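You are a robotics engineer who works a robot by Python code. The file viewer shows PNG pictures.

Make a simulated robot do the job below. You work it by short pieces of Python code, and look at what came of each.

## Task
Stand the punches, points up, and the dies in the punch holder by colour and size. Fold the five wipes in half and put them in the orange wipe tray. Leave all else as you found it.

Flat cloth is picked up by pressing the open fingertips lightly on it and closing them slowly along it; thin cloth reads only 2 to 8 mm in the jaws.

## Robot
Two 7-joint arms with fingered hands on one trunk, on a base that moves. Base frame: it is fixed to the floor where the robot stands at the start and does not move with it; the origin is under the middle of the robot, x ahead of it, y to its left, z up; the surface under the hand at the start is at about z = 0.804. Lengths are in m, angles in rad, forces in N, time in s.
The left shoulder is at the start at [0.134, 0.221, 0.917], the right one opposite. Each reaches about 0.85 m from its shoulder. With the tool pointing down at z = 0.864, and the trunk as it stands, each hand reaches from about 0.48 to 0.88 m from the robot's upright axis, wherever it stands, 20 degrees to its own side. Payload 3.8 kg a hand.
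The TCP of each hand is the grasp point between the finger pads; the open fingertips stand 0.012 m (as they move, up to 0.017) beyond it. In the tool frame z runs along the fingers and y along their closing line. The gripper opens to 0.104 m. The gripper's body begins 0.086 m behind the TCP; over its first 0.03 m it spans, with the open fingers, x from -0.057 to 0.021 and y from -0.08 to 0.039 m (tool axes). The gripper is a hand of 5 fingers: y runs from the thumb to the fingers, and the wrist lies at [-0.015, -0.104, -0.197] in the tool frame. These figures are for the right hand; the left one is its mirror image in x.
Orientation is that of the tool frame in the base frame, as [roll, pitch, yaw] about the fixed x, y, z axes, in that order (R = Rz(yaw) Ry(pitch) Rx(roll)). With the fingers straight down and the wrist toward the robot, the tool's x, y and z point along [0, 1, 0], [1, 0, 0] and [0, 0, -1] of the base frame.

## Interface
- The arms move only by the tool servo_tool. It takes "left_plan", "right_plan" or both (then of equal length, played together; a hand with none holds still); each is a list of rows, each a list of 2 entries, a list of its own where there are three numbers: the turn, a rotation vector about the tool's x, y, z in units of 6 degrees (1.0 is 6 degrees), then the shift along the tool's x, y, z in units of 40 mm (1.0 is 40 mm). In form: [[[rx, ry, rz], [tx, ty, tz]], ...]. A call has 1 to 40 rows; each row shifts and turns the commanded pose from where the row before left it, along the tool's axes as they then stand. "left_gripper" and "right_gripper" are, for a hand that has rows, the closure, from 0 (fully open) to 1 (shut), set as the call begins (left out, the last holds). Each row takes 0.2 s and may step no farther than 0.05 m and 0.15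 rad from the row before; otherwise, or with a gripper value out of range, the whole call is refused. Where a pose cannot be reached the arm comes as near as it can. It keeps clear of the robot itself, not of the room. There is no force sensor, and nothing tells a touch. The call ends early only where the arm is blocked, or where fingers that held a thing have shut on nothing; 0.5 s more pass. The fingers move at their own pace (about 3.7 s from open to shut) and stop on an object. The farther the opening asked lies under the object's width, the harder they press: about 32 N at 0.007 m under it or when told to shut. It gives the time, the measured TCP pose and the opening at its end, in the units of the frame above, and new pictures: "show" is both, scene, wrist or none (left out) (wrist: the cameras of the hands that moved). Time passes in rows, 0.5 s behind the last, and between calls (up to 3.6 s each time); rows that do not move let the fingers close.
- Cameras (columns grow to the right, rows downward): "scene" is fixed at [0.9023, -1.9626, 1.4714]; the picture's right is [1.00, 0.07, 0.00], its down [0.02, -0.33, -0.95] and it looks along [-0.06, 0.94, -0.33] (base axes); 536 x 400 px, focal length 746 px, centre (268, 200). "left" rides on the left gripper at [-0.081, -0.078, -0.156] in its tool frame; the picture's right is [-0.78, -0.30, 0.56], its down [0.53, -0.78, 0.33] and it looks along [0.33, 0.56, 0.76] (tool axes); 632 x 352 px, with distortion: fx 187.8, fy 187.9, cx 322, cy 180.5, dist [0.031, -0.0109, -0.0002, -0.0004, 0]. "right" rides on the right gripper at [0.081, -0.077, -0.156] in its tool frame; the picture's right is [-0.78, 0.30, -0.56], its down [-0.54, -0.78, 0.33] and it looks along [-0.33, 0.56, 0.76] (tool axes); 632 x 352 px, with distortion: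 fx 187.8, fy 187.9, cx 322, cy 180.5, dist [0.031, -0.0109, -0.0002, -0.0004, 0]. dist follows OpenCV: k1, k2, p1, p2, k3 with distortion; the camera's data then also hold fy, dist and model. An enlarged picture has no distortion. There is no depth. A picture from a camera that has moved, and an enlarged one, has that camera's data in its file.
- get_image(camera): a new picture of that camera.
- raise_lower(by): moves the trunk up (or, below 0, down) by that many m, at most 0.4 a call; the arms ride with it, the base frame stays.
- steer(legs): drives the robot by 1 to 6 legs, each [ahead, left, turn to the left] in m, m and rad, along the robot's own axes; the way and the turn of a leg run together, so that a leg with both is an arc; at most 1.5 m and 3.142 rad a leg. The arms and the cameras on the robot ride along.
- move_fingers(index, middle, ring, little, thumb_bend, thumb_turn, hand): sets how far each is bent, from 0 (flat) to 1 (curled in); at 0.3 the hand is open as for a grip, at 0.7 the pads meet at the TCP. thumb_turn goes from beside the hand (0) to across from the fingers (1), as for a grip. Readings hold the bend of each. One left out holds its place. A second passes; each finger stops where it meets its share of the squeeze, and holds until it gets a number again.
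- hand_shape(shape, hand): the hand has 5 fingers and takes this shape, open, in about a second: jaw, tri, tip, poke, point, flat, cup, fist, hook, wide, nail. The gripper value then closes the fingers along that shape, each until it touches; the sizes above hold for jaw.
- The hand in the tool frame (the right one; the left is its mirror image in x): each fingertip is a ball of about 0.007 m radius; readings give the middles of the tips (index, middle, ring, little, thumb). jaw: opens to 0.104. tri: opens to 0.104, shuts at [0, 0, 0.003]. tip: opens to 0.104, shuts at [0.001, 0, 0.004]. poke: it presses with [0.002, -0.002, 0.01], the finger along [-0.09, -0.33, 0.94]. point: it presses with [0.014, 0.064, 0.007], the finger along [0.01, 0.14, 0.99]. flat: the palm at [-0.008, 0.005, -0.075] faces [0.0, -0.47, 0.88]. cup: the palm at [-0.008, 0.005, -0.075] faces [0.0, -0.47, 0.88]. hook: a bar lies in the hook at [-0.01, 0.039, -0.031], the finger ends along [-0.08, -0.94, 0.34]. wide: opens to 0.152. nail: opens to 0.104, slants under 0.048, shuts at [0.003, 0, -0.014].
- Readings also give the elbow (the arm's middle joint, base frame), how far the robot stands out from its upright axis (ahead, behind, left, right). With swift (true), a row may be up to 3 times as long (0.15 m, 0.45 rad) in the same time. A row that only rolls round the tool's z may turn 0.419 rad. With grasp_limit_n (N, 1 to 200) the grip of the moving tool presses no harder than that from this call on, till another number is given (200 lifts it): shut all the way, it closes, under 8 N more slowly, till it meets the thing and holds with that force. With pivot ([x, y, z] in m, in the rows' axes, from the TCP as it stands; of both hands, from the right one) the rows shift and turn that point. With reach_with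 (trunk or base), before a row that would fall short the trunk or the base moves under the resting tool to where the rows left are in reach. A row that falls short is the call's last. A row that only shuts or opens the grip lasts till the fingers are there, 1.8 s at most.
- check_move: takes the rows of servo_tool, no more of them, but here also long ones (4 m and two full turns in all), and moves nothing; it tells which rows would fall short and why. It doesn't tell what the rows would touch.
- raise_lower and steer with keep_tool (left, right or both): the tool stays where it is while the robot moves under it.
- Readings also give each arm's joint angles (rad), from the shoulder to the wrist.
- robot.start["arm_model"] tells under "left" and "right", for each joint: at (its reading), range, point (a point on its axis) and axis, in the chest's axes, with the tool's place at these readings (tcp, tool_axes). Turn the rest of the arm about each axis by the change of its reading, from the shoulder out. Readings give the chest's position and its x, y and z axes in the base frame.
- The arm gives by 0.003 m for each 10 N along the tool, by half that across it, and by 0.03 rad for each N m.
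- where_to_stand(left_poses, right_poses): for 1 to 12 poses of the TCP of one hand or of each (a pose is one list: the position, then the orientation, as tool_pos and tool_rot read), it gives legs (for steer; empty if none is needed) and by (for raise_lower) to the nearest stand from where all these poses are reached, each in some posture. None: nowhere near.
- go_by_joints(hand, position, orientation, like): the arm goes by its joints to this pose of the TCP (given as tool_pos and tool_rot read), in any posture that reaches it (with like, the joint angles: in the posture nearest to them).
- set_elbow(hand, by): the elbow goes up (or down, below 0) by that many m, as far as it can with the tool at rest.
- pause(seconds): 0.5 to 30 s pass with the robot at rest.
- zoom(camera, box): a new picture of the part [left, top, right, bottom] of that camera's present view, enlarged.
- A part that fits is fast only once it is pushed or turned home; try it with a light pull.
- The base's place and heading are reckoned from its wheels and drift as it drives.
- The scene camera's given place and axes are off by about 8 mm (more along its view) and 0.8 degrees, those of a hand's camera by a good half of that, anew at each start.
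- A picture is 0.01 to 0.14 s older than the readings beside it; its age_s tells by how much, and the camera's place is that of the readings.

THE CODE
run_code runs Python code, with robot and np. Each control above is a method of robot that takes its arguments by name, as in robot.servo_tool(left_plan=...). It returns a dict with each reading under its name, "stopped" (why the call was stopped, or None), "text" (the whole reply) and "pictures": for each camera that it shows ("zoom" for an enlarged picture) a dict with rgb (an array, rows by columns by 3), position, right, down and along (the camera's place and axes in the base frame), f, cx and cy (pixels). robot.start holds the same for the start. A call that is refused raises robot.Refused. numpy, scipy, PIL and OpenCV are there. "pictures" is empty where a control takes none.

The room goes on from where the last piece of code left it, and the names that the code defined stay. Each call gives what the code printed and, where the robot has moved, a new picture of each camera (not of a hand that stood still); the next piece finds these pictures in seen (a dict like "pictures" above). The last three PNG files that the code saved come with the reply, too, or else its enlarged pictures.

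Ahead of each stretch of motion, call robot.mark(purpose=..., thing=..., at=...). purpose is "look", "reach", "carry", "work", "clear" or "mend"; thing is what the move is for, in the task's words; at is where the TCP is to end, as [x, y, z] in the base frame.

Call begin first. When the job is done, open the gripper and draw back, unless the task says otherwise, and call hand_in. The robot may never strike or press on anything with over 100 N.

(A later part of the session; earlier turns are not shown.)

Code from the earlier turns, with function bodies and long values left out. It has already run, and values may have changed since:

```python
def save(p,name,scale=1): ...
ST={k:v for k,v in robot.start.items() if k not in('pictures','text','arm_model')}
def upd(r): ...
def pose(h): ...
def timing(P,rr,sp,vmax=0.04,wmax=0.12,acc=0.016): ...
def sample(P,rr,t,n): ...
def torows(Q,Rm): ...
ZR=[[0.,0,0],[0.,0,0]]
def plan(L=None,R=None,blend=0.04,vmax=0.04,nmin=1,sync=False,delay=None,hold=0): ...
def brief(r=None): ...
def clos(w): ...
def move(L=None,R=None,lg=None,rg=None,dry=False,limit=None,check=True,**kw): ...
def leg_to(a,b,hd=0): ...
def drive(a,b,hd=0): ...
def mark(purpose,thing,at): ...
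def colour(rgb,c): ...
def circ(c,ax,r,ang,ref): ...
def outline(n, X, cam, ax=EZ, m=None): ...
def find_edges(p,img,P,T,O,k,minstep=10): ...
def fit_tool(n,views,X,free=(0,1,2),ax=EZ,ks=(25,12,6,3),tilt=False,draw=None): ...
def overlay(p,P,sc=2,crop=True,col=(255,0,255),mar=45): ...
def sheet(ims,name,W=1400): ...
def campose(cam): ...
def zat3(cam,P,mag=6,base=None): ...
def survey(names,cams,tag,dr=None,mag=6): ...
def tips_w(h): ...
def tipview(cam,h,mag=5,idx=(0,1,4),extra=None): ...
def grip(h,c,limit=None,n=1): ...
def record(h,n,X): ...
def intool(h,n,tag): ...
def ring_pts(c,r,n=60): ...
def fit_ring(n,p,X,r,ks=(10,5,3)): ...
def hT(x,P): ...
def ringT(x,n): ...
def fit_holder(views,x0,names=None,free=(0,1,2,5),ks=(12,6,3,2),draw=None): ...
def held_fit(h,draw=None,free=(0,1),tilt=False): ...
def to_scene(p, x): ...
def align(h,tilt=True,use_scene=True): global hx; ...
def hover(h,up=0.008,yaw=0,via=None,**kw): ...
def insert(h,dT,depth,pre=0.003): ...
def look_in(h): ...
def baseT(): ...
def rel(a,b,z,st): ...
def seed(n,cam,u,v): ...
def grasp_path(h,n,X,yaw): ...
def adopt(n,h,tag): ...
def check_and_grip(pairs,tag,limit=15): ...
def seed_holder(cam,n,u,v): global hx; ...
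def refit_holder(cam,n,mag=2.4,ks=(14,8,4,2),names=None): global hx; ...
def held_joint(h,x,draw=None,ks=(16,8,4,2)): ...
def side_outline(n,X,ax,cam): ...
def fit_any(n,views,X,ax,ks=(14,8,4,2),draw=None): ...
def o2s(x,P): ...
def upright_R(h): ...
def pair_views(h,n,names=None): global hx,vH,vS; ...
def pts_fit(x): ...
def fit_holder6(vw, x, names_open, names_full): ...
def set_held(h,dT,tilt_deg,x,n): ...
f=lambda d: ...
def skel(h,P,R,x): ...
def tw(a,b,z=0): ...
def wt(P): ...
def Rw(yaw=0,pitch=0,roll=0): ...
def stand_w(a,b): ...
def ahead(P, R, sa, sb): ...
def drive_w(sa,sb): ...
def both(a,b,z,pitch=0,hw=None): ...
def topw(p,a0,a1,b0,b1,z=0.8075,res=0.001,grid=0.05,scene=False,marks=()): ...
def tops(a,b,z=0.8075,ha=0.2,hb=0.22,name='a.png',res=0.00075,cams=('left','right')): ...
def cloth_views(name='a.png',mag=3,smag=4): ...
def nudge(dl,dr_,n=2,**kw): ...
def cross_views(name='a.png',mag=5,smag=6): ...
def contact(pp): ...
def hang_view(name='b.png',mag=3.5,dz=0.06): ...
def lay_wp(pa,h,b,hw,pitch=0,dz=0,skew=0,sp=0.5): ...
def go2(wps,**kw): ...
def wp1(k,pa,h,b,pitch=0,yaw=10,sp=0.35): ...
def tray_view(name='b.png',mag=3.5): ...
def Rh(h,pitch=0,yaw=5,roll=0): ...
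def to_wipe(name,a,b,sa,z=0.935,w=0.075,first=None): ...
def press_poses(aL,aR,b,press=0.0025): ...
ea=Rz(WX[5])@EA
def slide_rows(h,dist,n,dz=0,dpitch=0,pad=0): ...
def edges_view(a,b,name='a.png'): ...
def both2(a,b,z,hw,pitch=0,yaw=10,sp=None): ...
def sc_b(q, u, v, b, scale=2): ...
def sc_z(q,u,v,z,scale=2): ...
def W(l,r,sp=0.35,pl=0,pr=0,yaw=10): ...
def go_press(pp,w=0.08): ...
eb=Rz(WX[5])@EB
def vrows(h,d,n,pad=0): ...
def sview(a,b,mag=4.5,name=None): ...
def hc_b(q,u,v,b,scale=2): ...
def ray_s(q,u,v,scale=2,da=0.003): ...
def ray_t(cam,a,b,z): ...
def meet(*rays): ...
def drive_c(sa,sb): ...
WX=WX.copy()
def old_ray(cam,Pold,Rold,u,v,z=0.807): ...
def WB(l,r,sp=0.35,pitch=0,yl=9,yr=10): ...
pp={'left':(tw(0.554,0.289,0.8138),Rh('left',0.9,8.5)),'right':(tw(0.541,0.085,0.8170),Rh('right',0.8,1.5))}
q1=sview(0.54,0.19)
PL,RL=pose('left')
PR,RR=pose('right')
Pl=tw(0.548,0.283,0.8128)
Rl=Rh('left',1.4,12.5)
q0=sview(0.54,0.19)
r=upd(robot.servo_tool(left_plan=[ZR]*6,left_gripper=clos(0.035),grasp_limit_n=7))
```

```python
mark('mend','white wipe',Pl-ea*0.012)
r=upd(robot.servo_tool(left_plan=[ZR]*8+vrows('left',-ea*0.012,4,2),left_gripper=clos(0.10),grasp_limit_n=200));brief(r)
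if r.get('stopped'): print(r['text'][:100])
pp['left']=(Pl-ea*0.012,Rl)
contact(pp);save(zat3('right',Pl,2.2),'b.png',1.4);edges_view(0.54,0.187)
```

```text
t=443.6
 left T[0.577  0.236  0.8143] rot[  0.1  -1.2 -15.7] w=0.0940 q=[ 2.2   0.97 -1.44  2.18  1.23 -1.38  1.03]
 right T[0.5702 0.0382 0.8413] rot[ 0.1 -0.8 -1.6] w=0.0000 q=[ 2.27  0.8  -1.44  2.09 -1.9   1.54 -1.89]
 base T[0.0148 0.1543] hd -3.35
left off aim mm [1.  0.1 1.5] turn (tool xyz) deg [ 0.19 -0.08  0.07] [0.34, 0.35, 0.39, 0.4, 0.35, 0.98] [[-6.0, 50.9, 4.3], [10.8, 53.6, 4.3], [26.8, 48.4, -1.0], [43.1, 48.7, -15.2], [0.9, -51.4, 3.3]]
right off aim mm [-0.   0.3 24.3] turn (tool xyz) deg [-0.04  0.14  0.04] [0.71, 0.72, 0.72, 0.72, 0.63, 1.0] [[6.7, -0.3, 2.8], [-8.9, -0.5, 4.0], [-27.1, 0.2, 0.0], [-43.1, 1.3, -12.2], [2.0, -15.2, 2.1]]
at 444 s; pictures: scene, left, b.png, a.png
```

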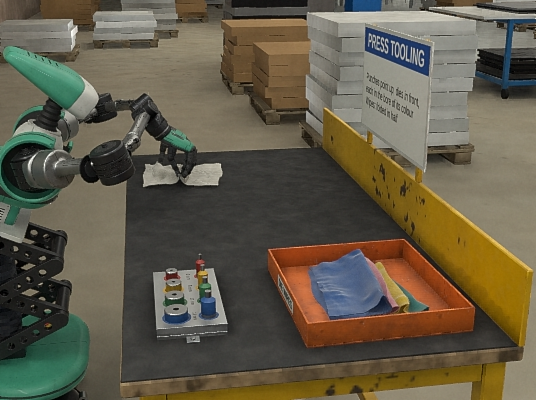

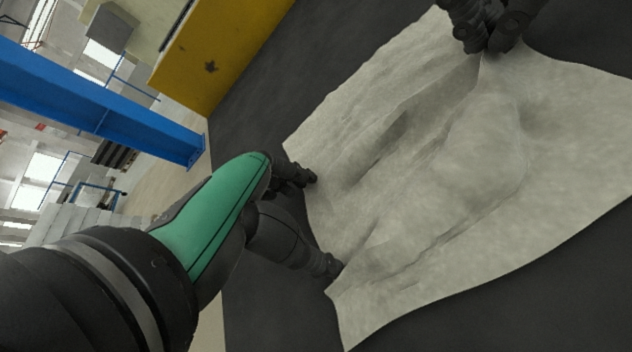

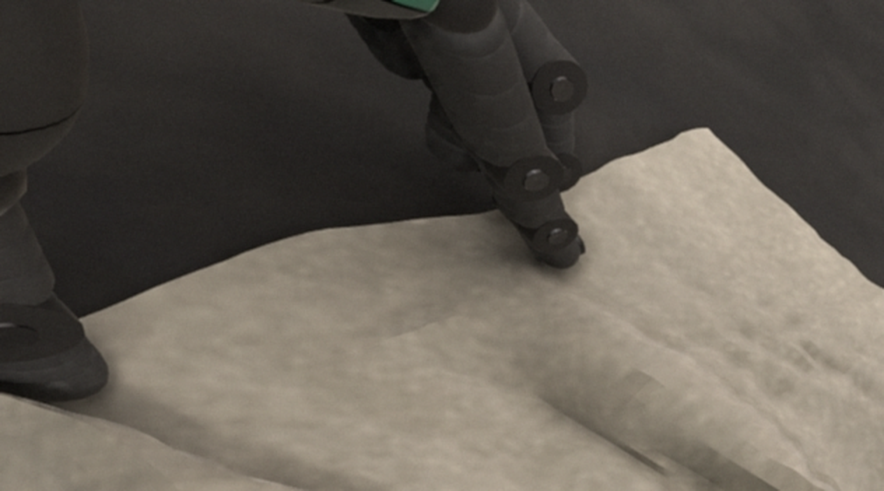

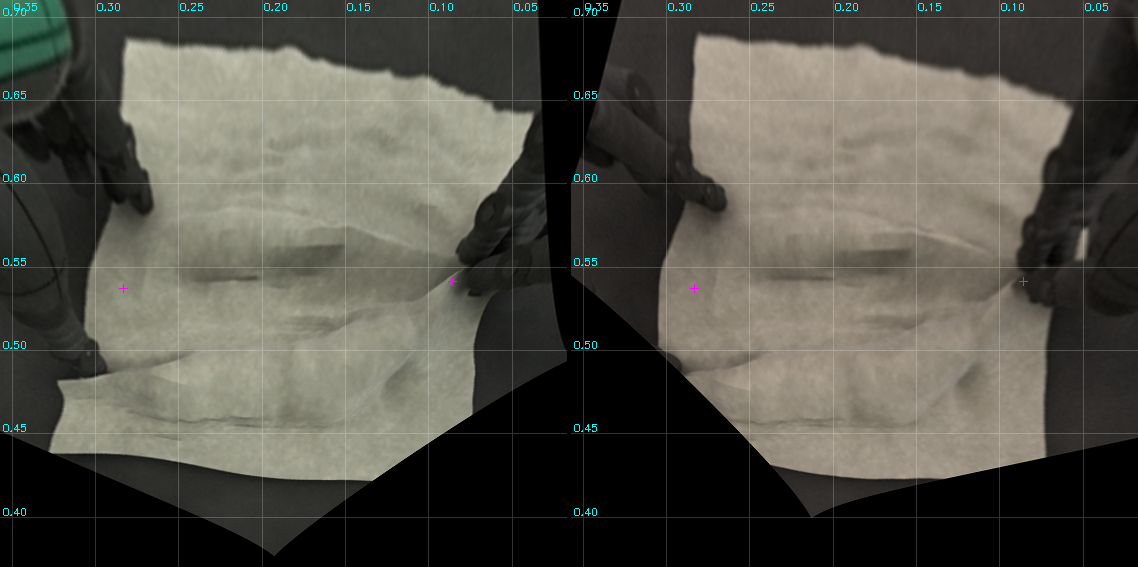

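```python
PL,RL=pose('left')
Pl=tw(0.539,0.279,0.8130)
mark('work','white wipe',Pl+ea*0.02)
r=move(L=[(PL+[0,0,0.009],Rl,0.1),(Pl+[0,0,0.010],Rl,0.03),(Pl,Rl,0.08)],lg=clos(0.058),blend=0.002,nmin=9)
pp['left']=(Pl,Rl);contact(pp)
save(zat3('right',Pl,2.4),'c.png',1.4)
r=upd(robot.servo_tool(left_plan=vrows('left',ea*0.015,7,0),left_gripper=clos(0.022),grasp_limit_n=7));brief(r)
if r.get('stopped'): print(r['text'][:100])
pp['left']=(Pl+ea*0.015,Rl)
contact(pp);save(zat3('right',Pl+ea*0.015,2.4),'b.png',1.4);edges_view(0.54,0.187)
```

```text
9 rows t=444.6 STOPPED: stopped in row 4 (left hand): the held thing left the tool; the commanded pose is now the measured one
 left T[0.5765 0.2338 0.8214] rot[ -0.   -1.3 -15.7] w=0.0558 q=[ 2.21  0.96 -1.43  2.18  1.24 -1.4   1.03]
 right T[0.5702 0.0383 0.8415] rot[ 0.1 -0.8 -1.6] w=0.0000 q=[ 2.27  0.8  -1.44  2.09 -1.9   1.54 -1.89]
 base T[0.0148 0.1543] hd -3.35
time_s: 444.6
left_tool_pos: [0.5057, 0.3624, 0.8214]
left_tool_rot: [3.119, -0.003, 1.534]
left_gripper_width: 0.0558
left_shape: jaw
left_bend: [0.48, 0.48, 0.48, 0.47, 0.51, 1.0]
left_fingertips: [[-0.006, 0.0357, 0.0035], [0.0108, 0.0363, 0.0039], [0.0273, 0.0346, -0.0003], [0.0419, 0.0387, -0.0124], [0.0002, -0.0352, 0.0029]]
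left_joint angles: [2.211, 0.963, -1.433, 2.18, 1.244, -1.395, 1.035]
left_elbow: [0.2172, 0.6489, 0.9529]
right_tool_pos: [0.5454, 0.1708, 0.8415]
right_tool_rot: [3.127, -0.002, 1.779]
right_gripper_width: 0.0
right_shape: jaw
right_bend: [0.71, 0.72, 0.72, 0.72, 0.63, 1.0]
right_fingertips: [[0.0067, -0.0003, 0.0028], [-0.0089, -0.0005, 0.004], [-0.0271, 0.0002, 0.0], [-0.0431, 0.0013, -0.0122], [0.002, -0.0152, 0.0021]]
right_joint angles: [2.274, 0.796, -1.442, 2.094, -1.902, 1.545, -1.887]
right_elbow: [0.3961, -0.186, 0.9729]
left joints allow a turn about the tool's z of: [3.665, -2.443]
trunk travel left (down, up): [-0.034, 0.422]
robot x, y, heading: [-0.0218, 0.1535, 0.178]
stands out: [0.63, 0.36, 0.51, 0.47]
chest position: [0.0753, 0.1734, 0.9331]
chest axes: [[0.8816, 0.1555, -0.4457], [-0.1737, 0.9848, 0.0], [0.439, 0.0774, 0.8952]]
stopped in row 4 (left hand): the held thing left the tool; the commanded pose is now the measured one
left off aim mm [-2.2  2.1  8.4] turn (tool xyz) deg [ 0.07 -0.13  0.07] [0.48, 0.48, 0.48, 0.47, 0.51, 1.0] [[-6.0, 35.7, 3.5], [10.8, 36.3, 3.9], [27.3, 34.6, -0.3], [41.9, 38.7, -12.4], [0.2, -35.2, 2.9]]
right off aim mm [ 0.   0.4 24.5] turn (tool xyz) deg [-0.04  0.14  0.04] [0.71, 0.72, 0.72, 0.72, 0.63, 1.0] [[6.7, -0.3, 2.8], [-8.9, -0.5, 4.0], [-27.1, 0.2, 0.0], [-43.1, 1.3, -12.2], [2.0, -15.2, 2.1]]
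t=446.4
 left T[0.592  0.2332 0.8217] rot[ -0.   -1.3 -15.7] w=0.0209 q=[ 2.2   0.94 -1.44  2.12  1.24 -1.38  1.  ]
 right T[0.5703 0.0384 0.8414] rot[ 0.1 -0.8 -1.6] w=0.0000 q=[ 2.27  0.8  -1.44  2.09 -1.9   1.54 -1.89]
 base T[0.0148 0.1543] hd -3.35
left off aim mm [-1.7  2.3  8.7] turn (tool xyz) deg [ 0.07 -0.13  0.07] [0.62, 0.61, 0.62, 0.62, 0.62, 1.0] [[-6.4, 17.8, 4.4], [10.4, 17.9, 4.1], [27.3, 19.0, -0.6], [42.9, 20.1, -11.6], [-0.1, -19.0, 2.9]]
right off aim mm [ 0.   0.5 24.4] turn (tool xyz) deg [-0.04  0.14  0.04] [0.71, 0.72, 0.72, 0.72, 0.63, 1.0] [[6.7, -0.3, 2.8], [-8.9, -0.5, 4.0], [-27.1, 0.2, 0.0], [-43.1, 1.3, -12.2], [2.0, -15.2, 2.1]]
at 446 s; pictures: scene, left, c.png, b.png, a.png
```

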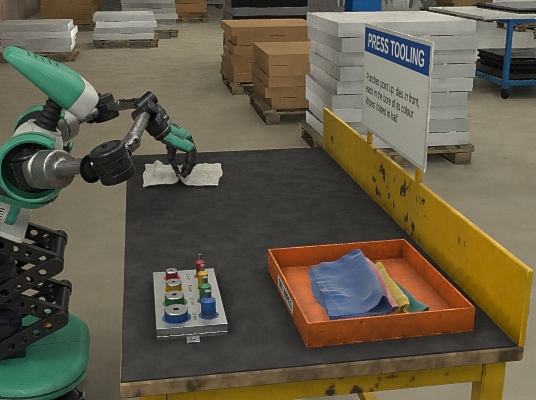

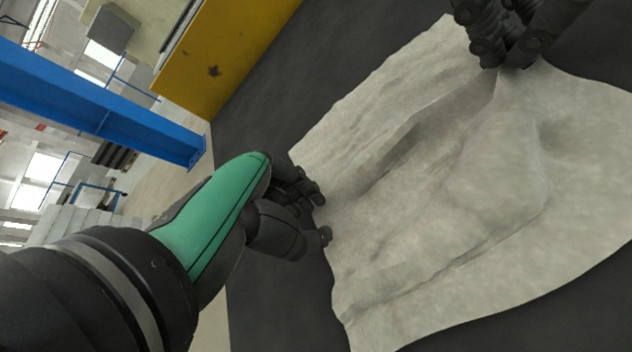

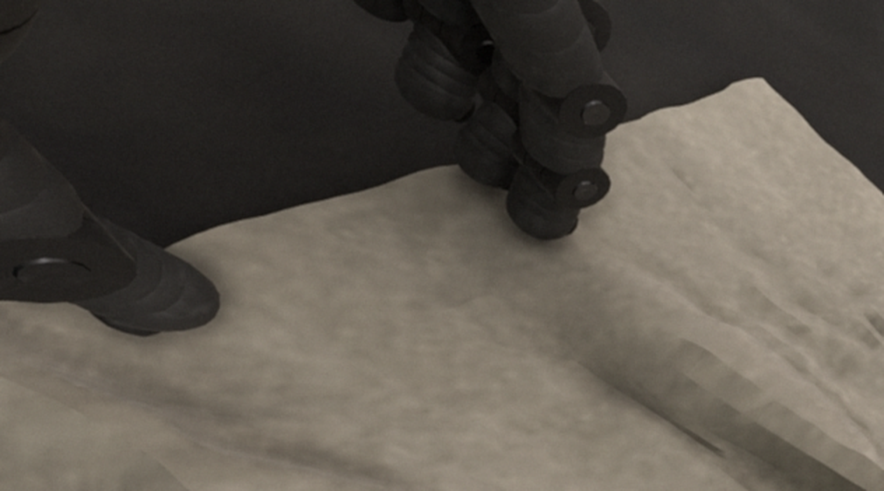

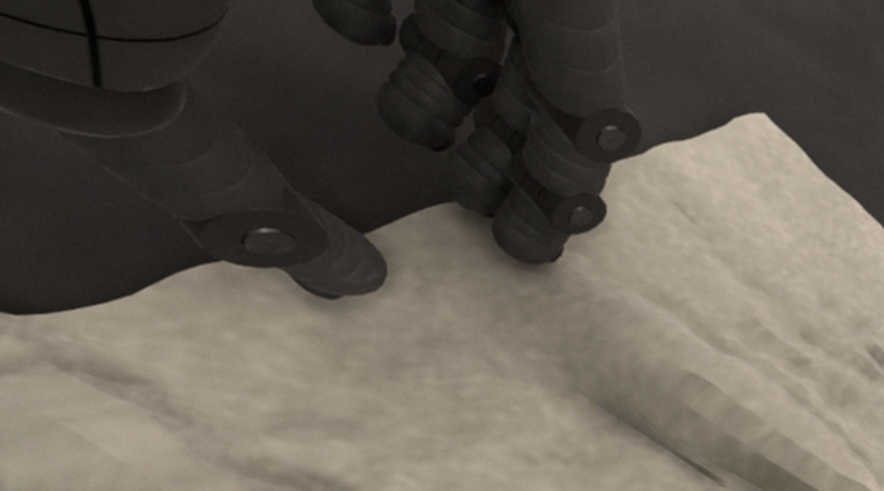

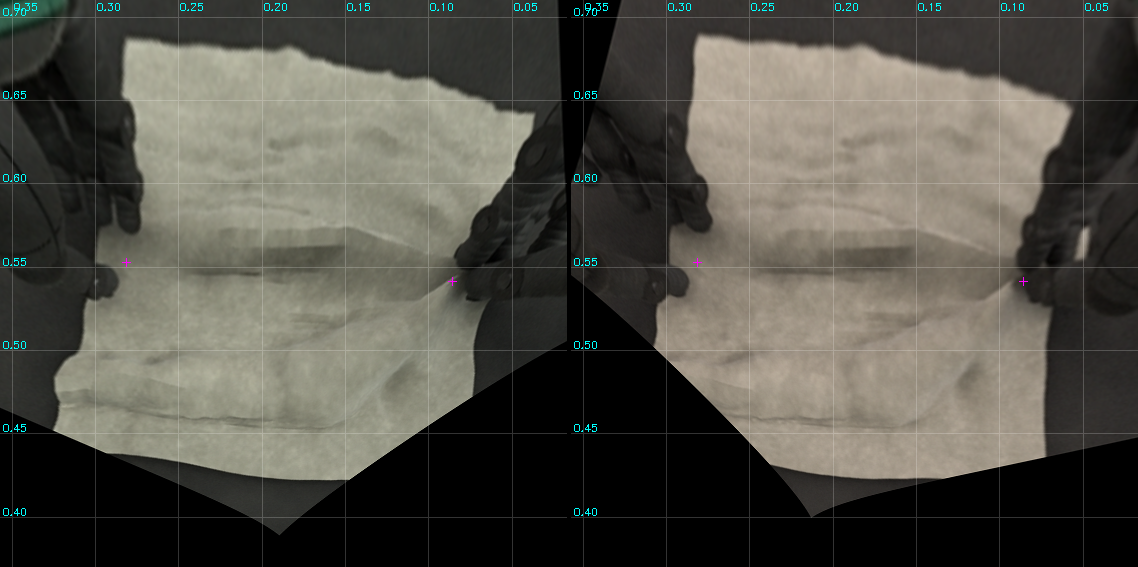

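```python
Pl=tw(0.540,0.279,0.8130)
r=move(L=[(Pl+[0,0,0.010],Rl,0.06),(Pl,Rl,0.1)],lg=clos(0.06),blend=0.002,limit=200)
pp['left']=(Pl,Rl);contact(pp)
save(zat3('right',Pl,2.4),'c.png',1.4)
dz=pose('left')[0][2]-Pl[2]
if r and not r.get('stopped') and 0.001<dz<0.003:
    r=upd(robot.servo_tool(left_plan=vrows('left',ea*0.015,7,0),left_gripper=clos(0.024),grasp_limit_n=7));brief(r)
    if r.get('stopped'): print(r['text'][:100])
    pp['left']=(Pl+ea*0.015,Rl)
    contact(pp);save(zat3('right',Pl+ea*0.015,2.4),'b.png',1.4);edges_view(0.54,0.187)
```

```text
8 rows t=448.3
 left T[0.5793 0.2317 0.8152] rot[ -0.   -1.4 -15.5] w=0.0590 q=[ 2.19  0.96 -1.43  2.17  1.22 -1.39  1.04]
 right T[0.5698 0.0383 0.8418] rot[ 0.1 -0.8 -1.6] w=0.0000 q=[ 2.27  0.8  -1.44  2.09 -1.9   1.54 -1.89]
 base T[0.0148 0.1543] hd -3.35
left off aim mm [-0.4  0.1  2.2] turn (tool xyz) deg [-0.04 -0.13 -0.04] [0.47, 0.47, 0.47, 0.47, 0.47, 1.0] [[-6.2, 36.1, 3.4], [11.2, 36.6, 4.1], [27.5, 36.9, 0.1], [43.3, 40.2, -12.4], [0.4, -38.0, 1.7]]
right off aim mm [-0.4  0.4 24.8] turn (tool xyz) deg [-0.04  0.14  0.04] [0.71, 0.72, 0.72, 0.72, 0.63, 1.0] [[6.7, -0.3, 2.8], [-8.9, -0.5, 4.0], [-27.1, 0.2, 0.0], [-43.1, 1.3, -12.2], [2.0, -15.2, 2.1]]
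t=450.2
 left T[0.593  0.2312 0.8137] rot[ -0.   -1.3 -15.7] w=0.0212 q=[ 2.18  0.93 -1.44  2.12  1.22 -1.38  1.01]
 right T[0.5699 0.0383 0.8415] rot[ 0.1 -0.8 -1.6] w=0.0000 q=[ 2.27  0.8  -1.44  2.09 -1.9   1.54 -1.89]
 base T[0.0148 0.1543] hd -3.35
left off aim mm [-1.7  0.4  0.7] turn (tool xyz) deg [ 0.07 -0.13  0.07] [0.68, 0.65, 0.67, 0.67, 0.61, 1.0] [[-5.2, 11.4, 1.8], [11.1, 15.1, 2.6], [27.8, 11.9, 0.7], [43.2, 12.5, -12.2], [0.0, -15.7, 2.0]]
right off aim mm [-0.3  0.5 24.5] turn (tool xyz) deg [-0.04  0.14  0.04] [0.71, 0.72, 0.72, 0.72, 0.63, 1.0] [[6.7, -0.3, 2.8], [-8.9, -0.5, 4.0], [-27.1, 0.2, 0.0], [-43.1, 1.3, -12.2], [2.0, -15.2, 2.1]]
at 450 s; pictures: scene, left, c.png, b.png, a.png
```

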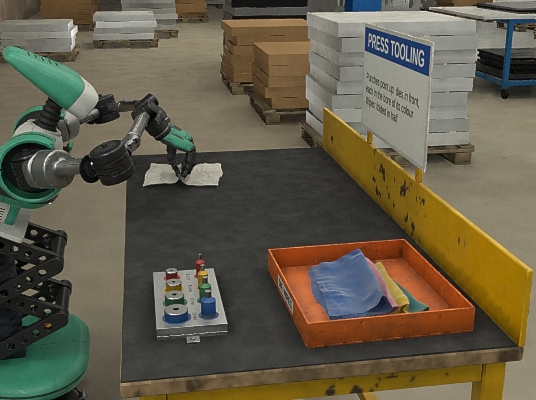

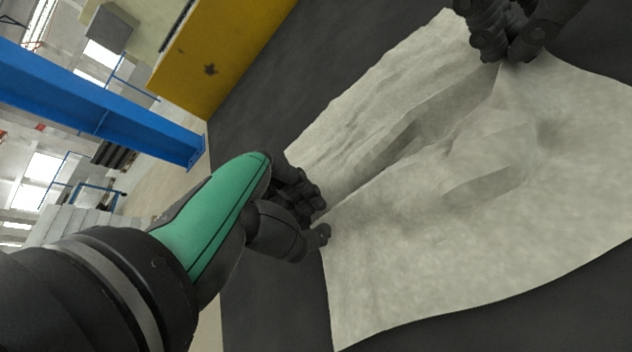

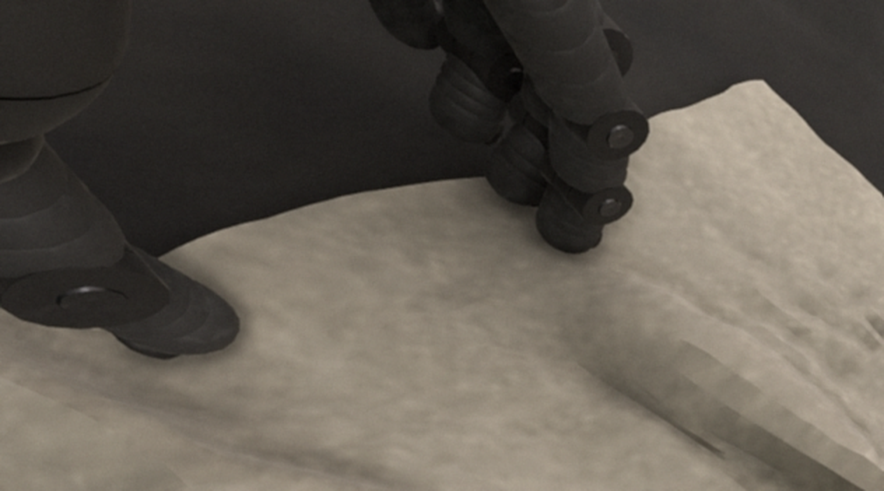

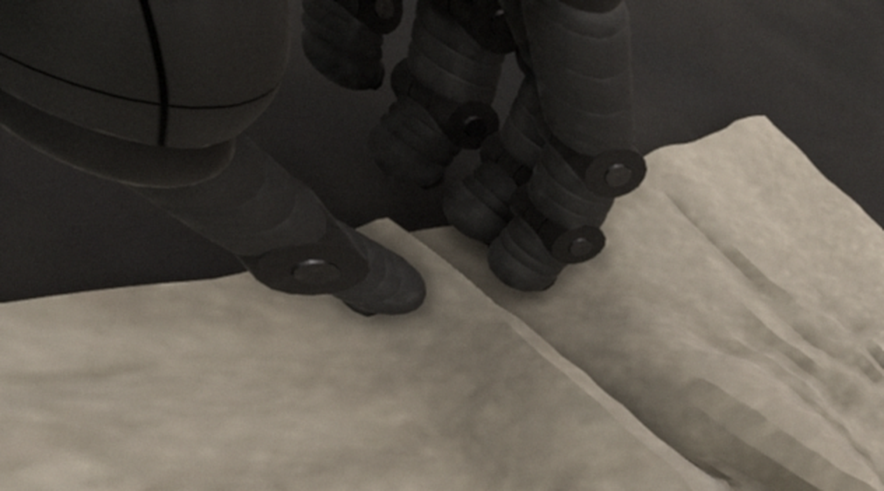

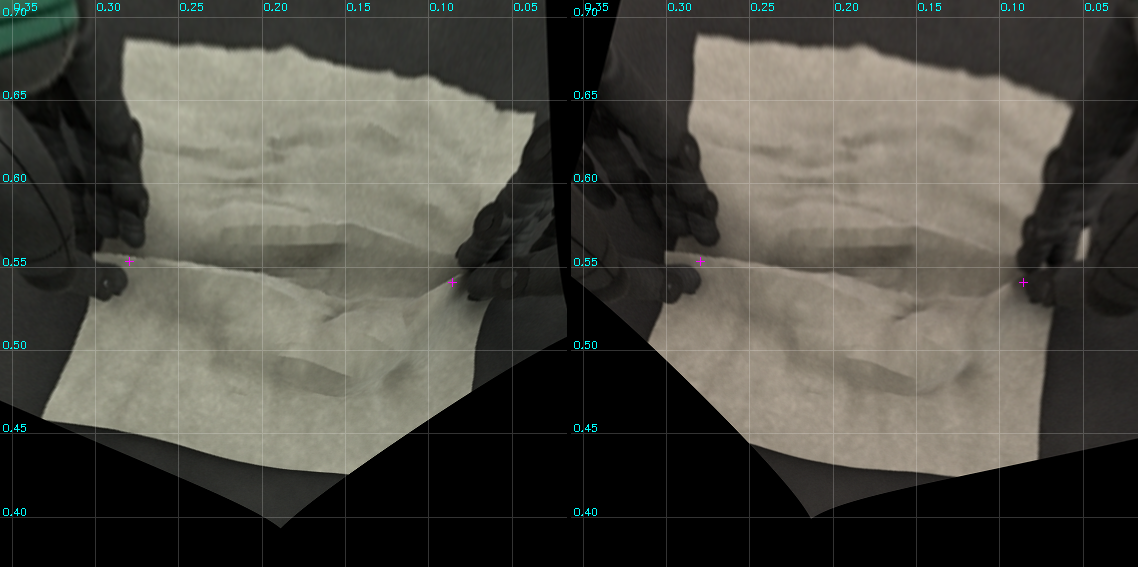

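```python
rows=vrows('left',ea*0.010,4,4);rows=[[r_[0],[r_[1][0],r_[1][1],r_[1][2]+(0.001/0.04 if i==0 else 0)]] for i,r_ in enumerate(rows)]
r=upd(robot.servo_tool(left_plan=rows,left_gripper=1.0,grasp_limit_n=7));brief(r)
if r.get('stopped'): print(r['text'][:100])
pp['left']=(Pl+ea*0.025-[0,0,0.001],Rl)
contact(pp);save(zat3('right',Pl+ea*0.025,3.5),'b.png',1.6);save(zat3('left',Pl+ea*0.025,3.5),'c.png',1.6);edges_view(0.54,0.187)
```

```text
t=452.2
 left T[0.6025 0.23   0.8144] rot[ -0.1  -1.3 -15.5] w=0.0043 q=[ 2.17  0.92 -1.43  2.09  1.21 -1.37  0.99]
 right T[0.5696 0.0383 0.8418] rot[ 0.1 -0.8 -1.6] w=0.0000 q=[ 2.27  0.8  -1.44  2.09 -1.9   1.54 -1.89]
 base T[0.0148 0.1543] hd -3.35
left off aim mm [-2.2 -0.3  2.4] turn (tool xyz) deg [ 0.07 -0.19 -0.04] [0.71, 0.71, 0.71, 0.71, 0.66, 1.0] [[-5.9, 4.8, 2.8], [11.8, 5.4, 3.9], [28.1, 1.3, 0.4], [43.5, 2.7, -12.0], [-0.9, -12.3, 3.7]]
right off aim mm [-0.6  0.4 24.8] turn (tool xyz) deg [-0.04  0.14  0.04] [0.71, 0.72, 0.72, 0.72, 0.63, 1.0] [[6.7, -0.3, 2.8], [-8.9, -0.5, 4.0], [-27.1, 0.2, 0.0], [-43.1, 1.3, -12.2], [2.0, -15.2, 2.1]]
at 452 s; pictures: scene, left, b.png, c.png, a.png
```

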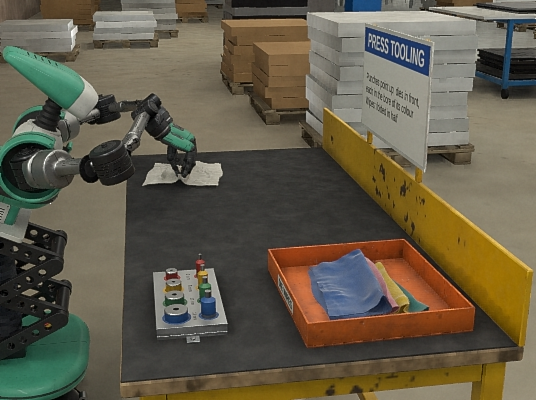

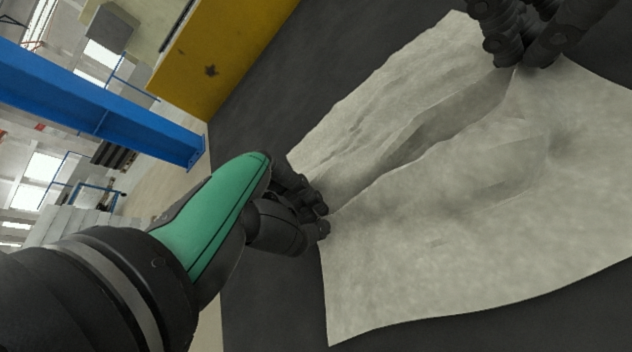

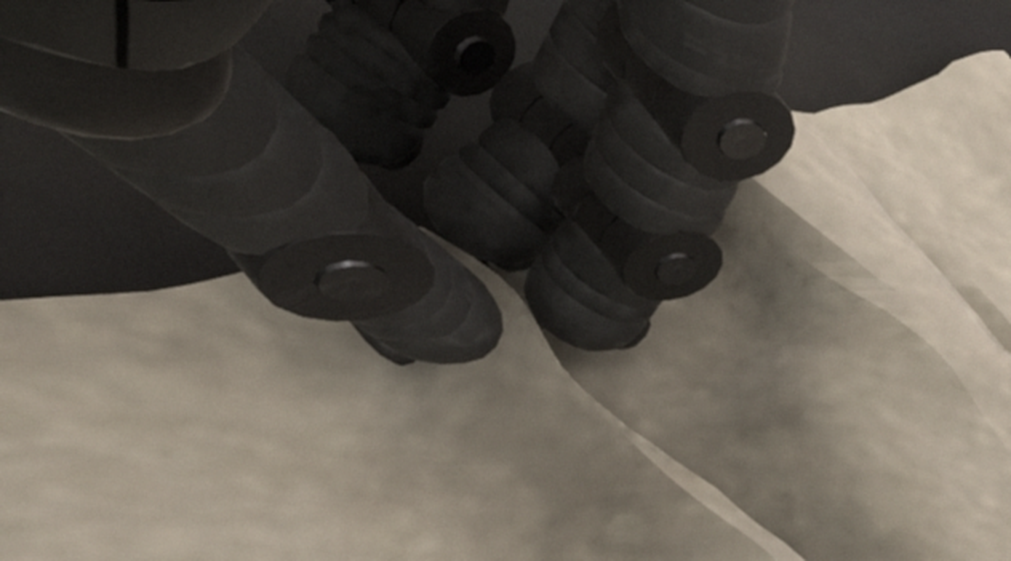

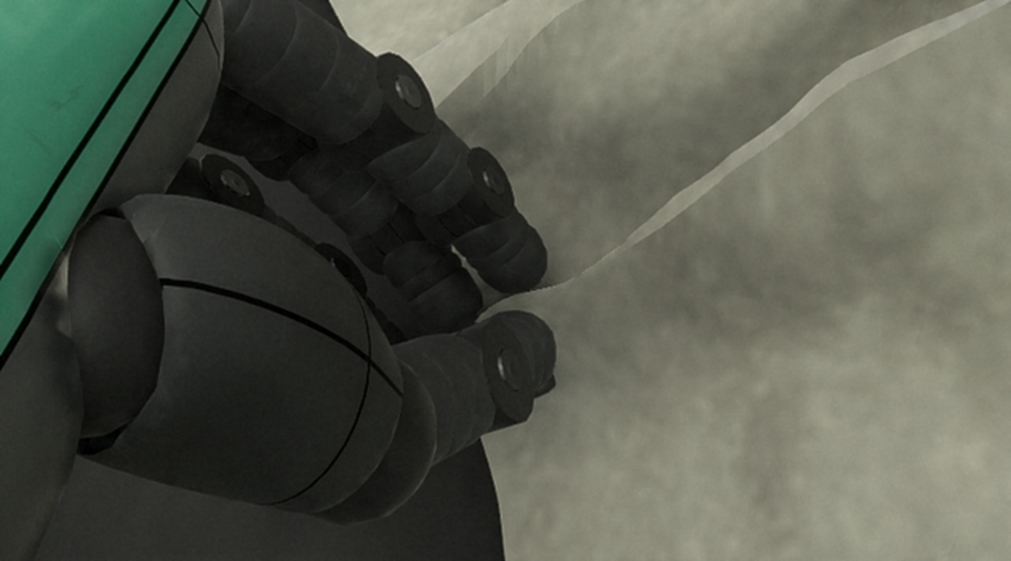

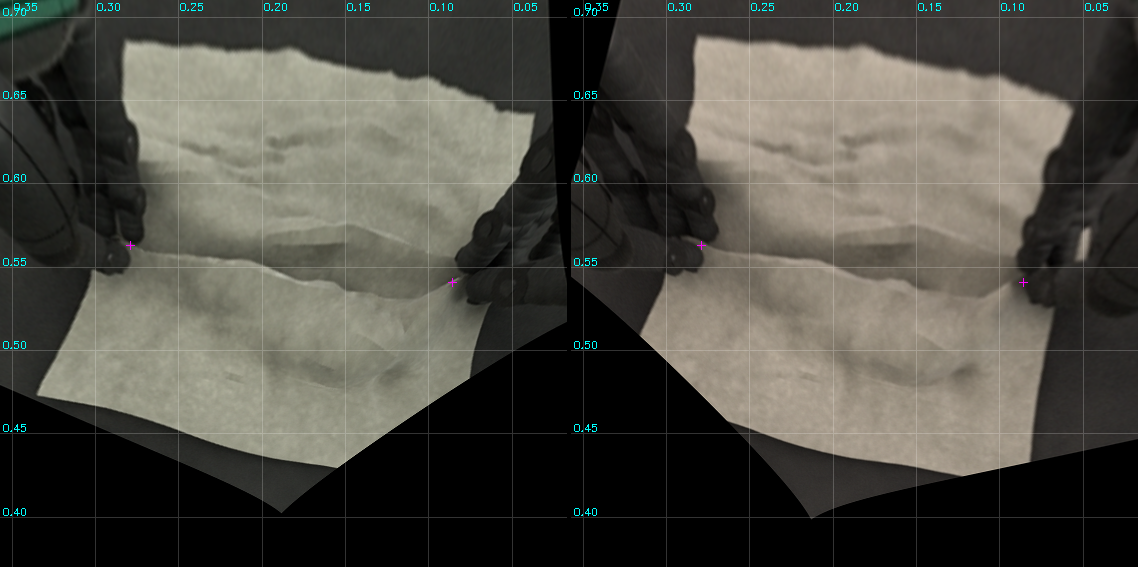

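```python
PL,RL=pose('left');PR,RR=pose('right')
mark('carry','white wipe',tw(0.80,-0.885,0.85))
r=go2([{'left':(tw(0.556,0.279,0.868),Rh('left',0.5,11),0.25),'right':(tw(0.545,0.085,0.862),Rh('right',0.5,6),0.12)}],lg=1.0,rg=1.0,limit=20,delay={'left':3,'right':3})
print(ST['left_fingertips'],ST['right_fingertips'])
cross_views('b.png',2.2,5);edges_view(0.55,0.187)
```

```text
10 rows t=453.8 STOPPED: stopped in row 7 (left hand): the held thing left the tool; the commanded pose is now the measured one
 left T[0.6008 0.2303 0.8353] rot[  0.1  -1.3 -15. ] w=0.0000 q=[ 2.23  0.91 -1.43  2.07  1.26 -1.4   0.99]
 right T[0.5721 0.0384 0.8513] rot[ 0.1 -0.8  0.4] w=0.0000 q=[ 2.28  0.8  -1.42  2.08 -1.88  1.54 -1.94]
 base T[0.0148 0.1543] hd -3.35
time_s: 453.8
left_tool_pos: [0.5301, 0.3646, 0.8353]
left_tool_rot: [3.119, -0.004, 1.545]
left_gripper_width: 0.0
left_shape: jaw
left_bend: [0.72, 0.71, 0.72, 0.72, 0.73, 1.0]
left_fingertips: [[-0.006, -0.0009, 0.0024], [0.0116, 0.0038, 0.0032], [0.0277, -0.0003, 0.0001], [0.0422, 0.0007, -0.0125], [0.0018, 0.0012, -0.0012]]
left_joint angles: [2.229, 0.908, -1.426, 2.073, 1.264, -1.4, 0.99]
left_elbow: [0.2308, 0.6401, 0.9581]
right_tool_pos: [0.5472, 0.1714, 0.8513]
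right_tool_rot: [3.128, -0.002, 1.814]
right_gripper_width: 0.0
right_shape: jaw
right_bend: [0.71, 0.72, 0.72, 0.72, 0.63, 1.0]
right_fingertips: [[0.0067, -0.0003, 0.0028], [-0.0089, -0.0005, 0.004], [-0.0271, 0.0002, 0.0], [-0.0431, 0.0013, -0.0122], [0.002, -0.0152, 0.0021]]
right_joint angles: [2.285, 0.798, -1.422, 2.077, -1.876, 1.538, -1.939]
right_elbow: [0.3949, -0.1861, 0.9737]
left joints allow a turn about the tool's z of: [3.316, -2.618]
right joints allow a turn about the tool's z of: [4.363, -0.873]
trunk travel left (down, up): [-0.033, 0.423]
robot x, y, heading: [-0.0218, 0.1535, 0.178]
stands out: [0.63, 0.36, 0.5, 0.47]
chest position: [0.0759, 0.1733, 0.9319]
chest axes: [[0.8809, 0.1554, -0.4471], [-0.1737, 0.9848, 0.0], [0.4403, 0.0777, 0.8945]]
stopped in row 7 (left hand): the held thing left the tool; the commanded pose is now the measured one
[[-0.006, -0.0009, 0.0024], [0.0116, 0.0038, 0.0032], [0.0277, -0.0003, 0.0001], [0.0422, 0.0007, -0.0125], [0.0018, 0.0012, -0.0012]] [[0.0067, -0.0003, 0.0028], [-0.0089, -0.0005, 0.004], [-0.0271, 0.0002, 0.0], [-0.0431, 0.0013, -0.0122], [0.002, -0.0152, 0.0021]]
at 454 s; pictures: scene, right, left, b.png, a.png
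```

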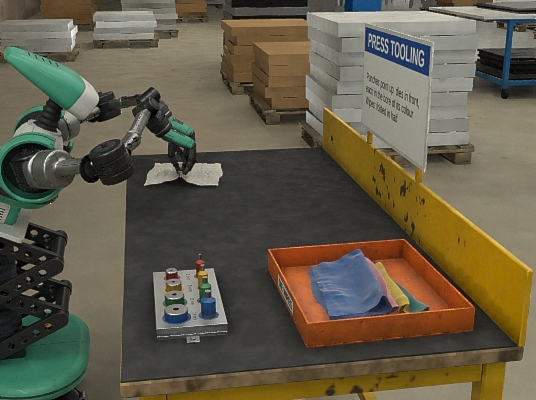

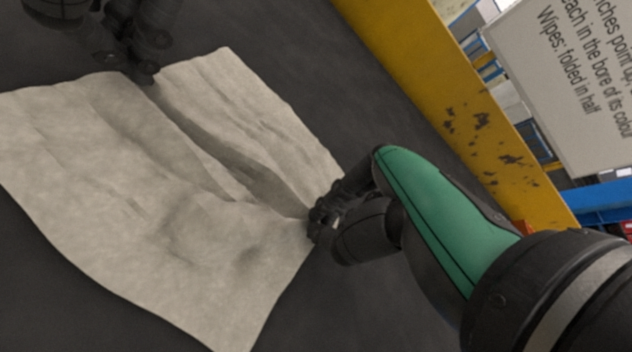

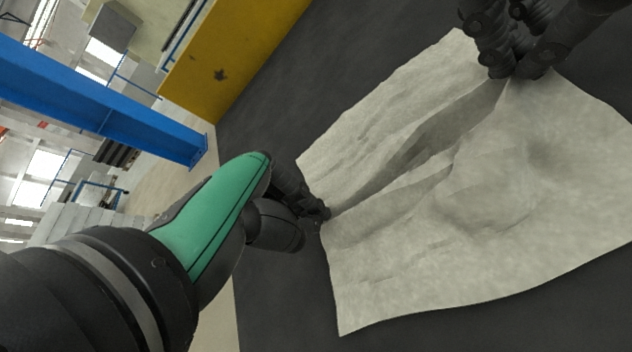

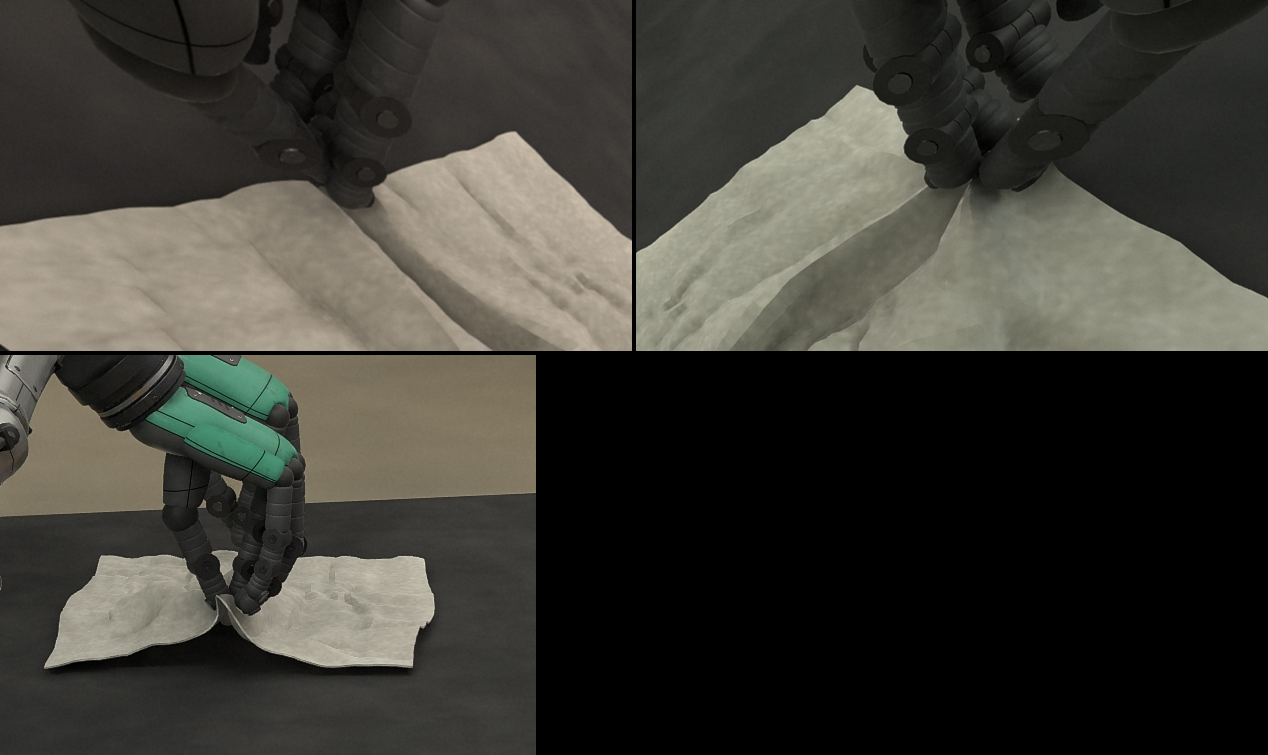

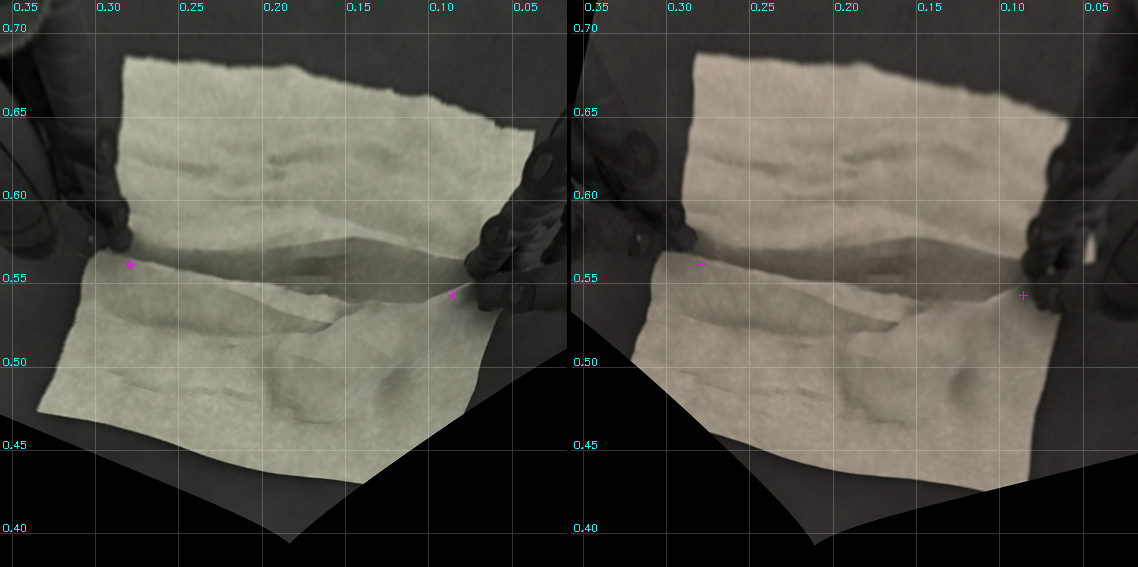

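```python
qa=zat3('right',tw(0.555,0.29,0.815),3);save(qa,'a.png',2)
qb=zat3('scene',o2s(WX,tw(0.555,0.29,0.815))[0]+[0,0,0],8);save(qb,'b.png',2)
qc=zat3('left',tw(0.555,0.27,0.815),3);save(qc,'c.png',2)
```

```text
at 454 s; pictures: a.png, b.png, c.png
```

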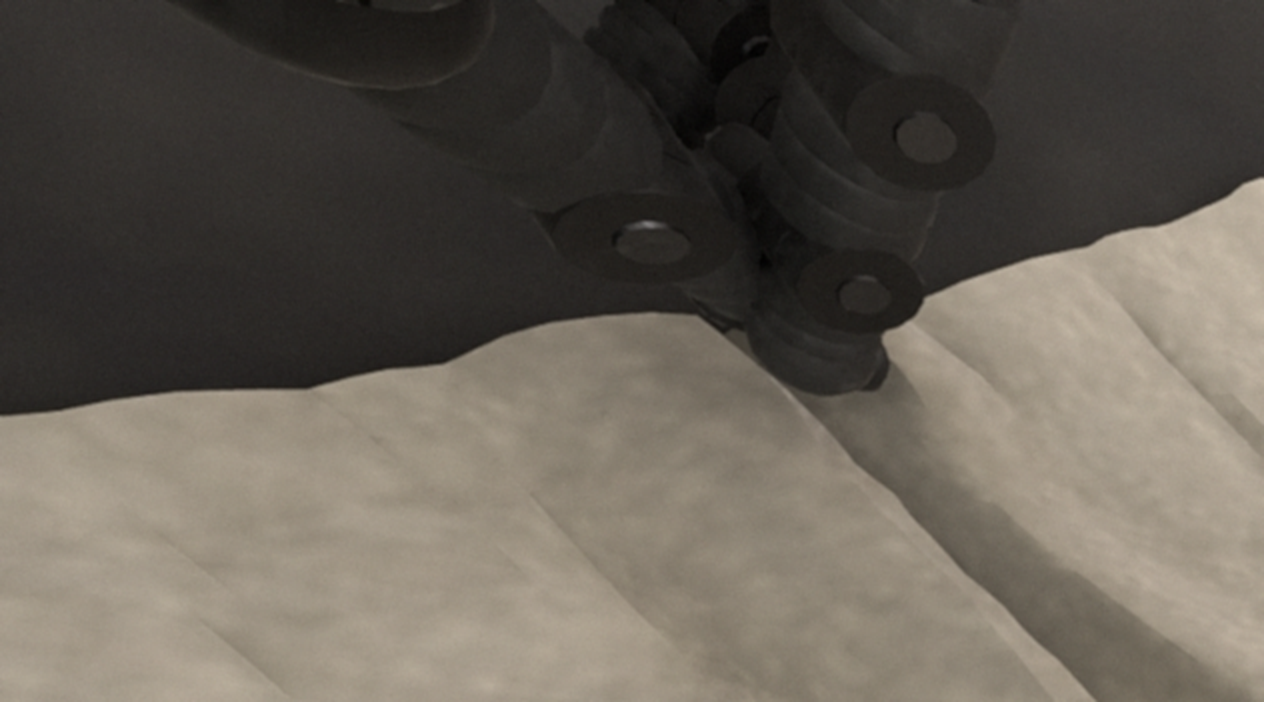

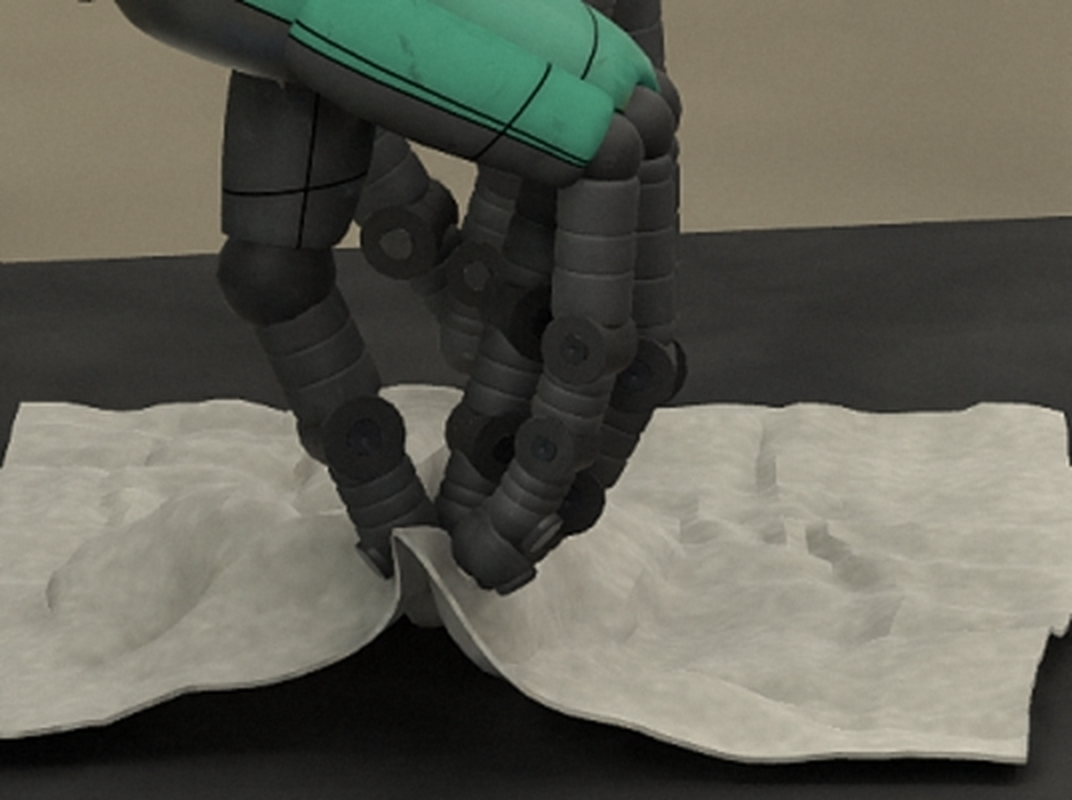

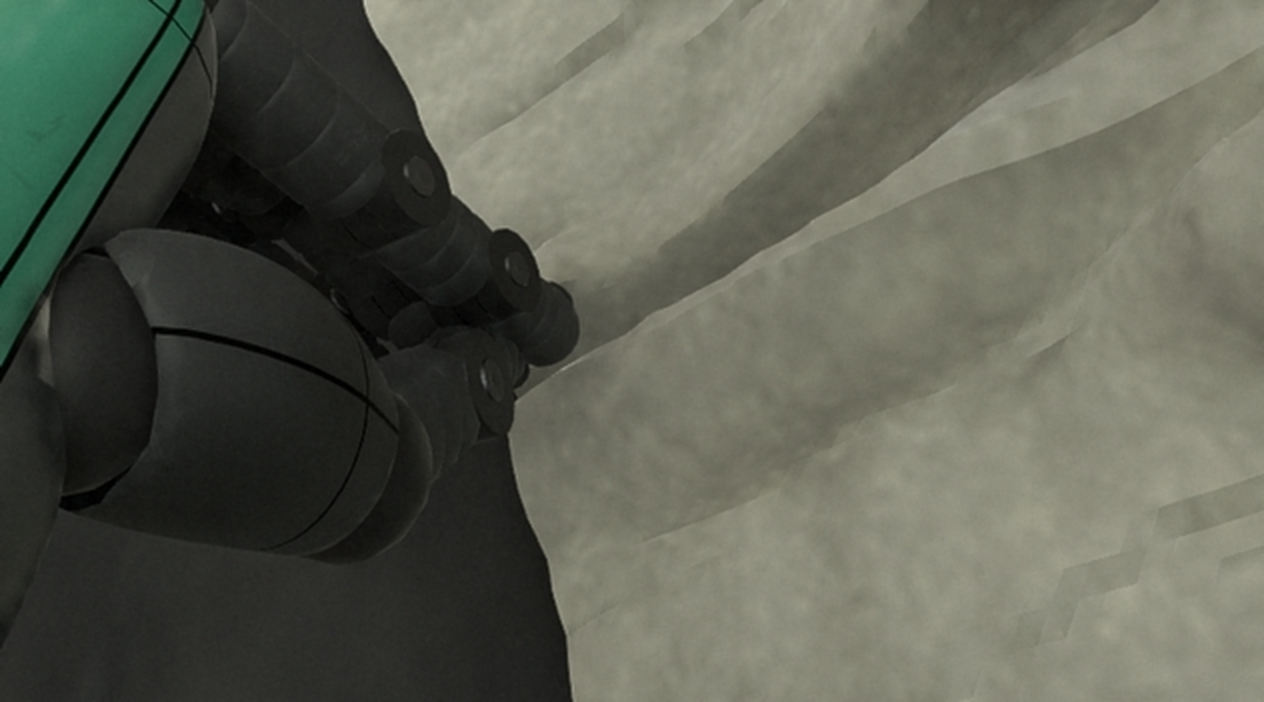

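```python
Pl=tw(0.561,0.276,0.8131);Rl=Rh('left',1.4,13)
mark('mend','white wipe',Pl-ea*0.025)
r=move(L=[(Pl+[0,0,0.018],Rl,0.03),(Pl,Rl,0.13)],lg=clos(0.04),blend=0.002,limit=200,nmin=9)
pp['left']=(Pl,Rl);contact(pp)
save(zat3('right',Pl,2.4),'c.png',1.4)
dz=pose('left')[0][2]-Pl[2]
if r and not r.get('stopped') and 0.001<dz<0.0035:
    dv=-ea*0.026-eb*0.004
    r=upd(robot.servo_tool(left_plan=[ZR]+vrows('left',dv,10,1),left_gripper=clos(0.10)));brief(r)
    if r.get('stopped'): print(r['text'][:100])
    pp['left']=(Pl+dv,Rl)
    contact(pp);save(zat3('right',Pl+dv,2.2),'b.png',1.4);edges_view(0.54,0.187)
```

```text
9 rows t=456.4
 left T[0.6006 0.2273 0.8149] rot[ -0.1  -1.3 -16.1] w=0.0396 q=[ 2.19  0.92 -1.44  2.09  1.22 -1.36  0.99]
 right T[0.5717 0.0385 0.8517] rot[ 0.1 -0.8  0.4] w=0.0000 q=[ 2.28  0.8  -1.42  2.08 -1.87  1.54 -1.94]
 base T[0.0148 0.1543] hd -3.35
left off aim mm [ 0.1 -0.2  1.8] turn (tool xyz) deg [ 0.07 -0.2  -0.03] [0.54, 0.54, 0.55, 0.54, 0.54, 1.0] [[-6.4, 26.6, 4.7], [10.7, 27.8, 3.9], [28.3, 28.7, -0.4], [43.0, 29.9, -11.8], [-0.3, -26.9, 3.0]]
right off aim mm [ 1.5  0.6 34.7] turn (tool xyz) deg [ 0.02  0.16 -1.97] [0.71, 0.72, 0.72, 0.72, 0.63, 1.0] [[6.7, -0.3, 2.8], [-8.9, -0.5, 4.0], [-27.1, 0.2, 0.0], [-43.1, 1.3, -12.2], [2.0, -15.2, 2.1]]
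t=460.0
 left T[0.5747 0.2244 0.8137] rot[ -0.1  -1.2 -16.1] w=0.0918 q=[ 2.19  0.94 -1.43  2.18  1.22 -1.4   1.05]
 right T[0.5719 0.0386 0.8515] rot[ 0.1 -0.7  0.3] w=0.0000 q=[ 2.28  0.8  -1.42  2.08 -1.87  1.54 -1.94]
 base T[0.0148 0.1543] hd -3.35
left off aim mm [ 0.4 -0.5  0.6] turn (tool xyz) deg [ 0.18 -0.2  -0.03] [0.32, 0.32, 0.32, 0.32, 0.38, 0.97] [[-6.0, 55.3, 4.1], [10.5, 57.5, 3.5], [28.0, 58.2, 0.4], [43.1, 55.8, -17.6], [-0.5, -54.5, 1.6]]
right off aim mm [ 1.6  0.7 34.5] turn (tool xyz) deg [ 0.08  0.16 -1.91] [0.71, 0.72, 0.72, 0.72, 0.63, 1.0] [[6.7, -0.3, 2.8], [-8.9, -0.5, 4.0], [-27.1, 0.2, 0.0], [-43.1, 1.3, -12.2], [2.0, -15.2, 2.1]]
at 460 s; pictures: scene, left, c.png, b.png, a.png
```

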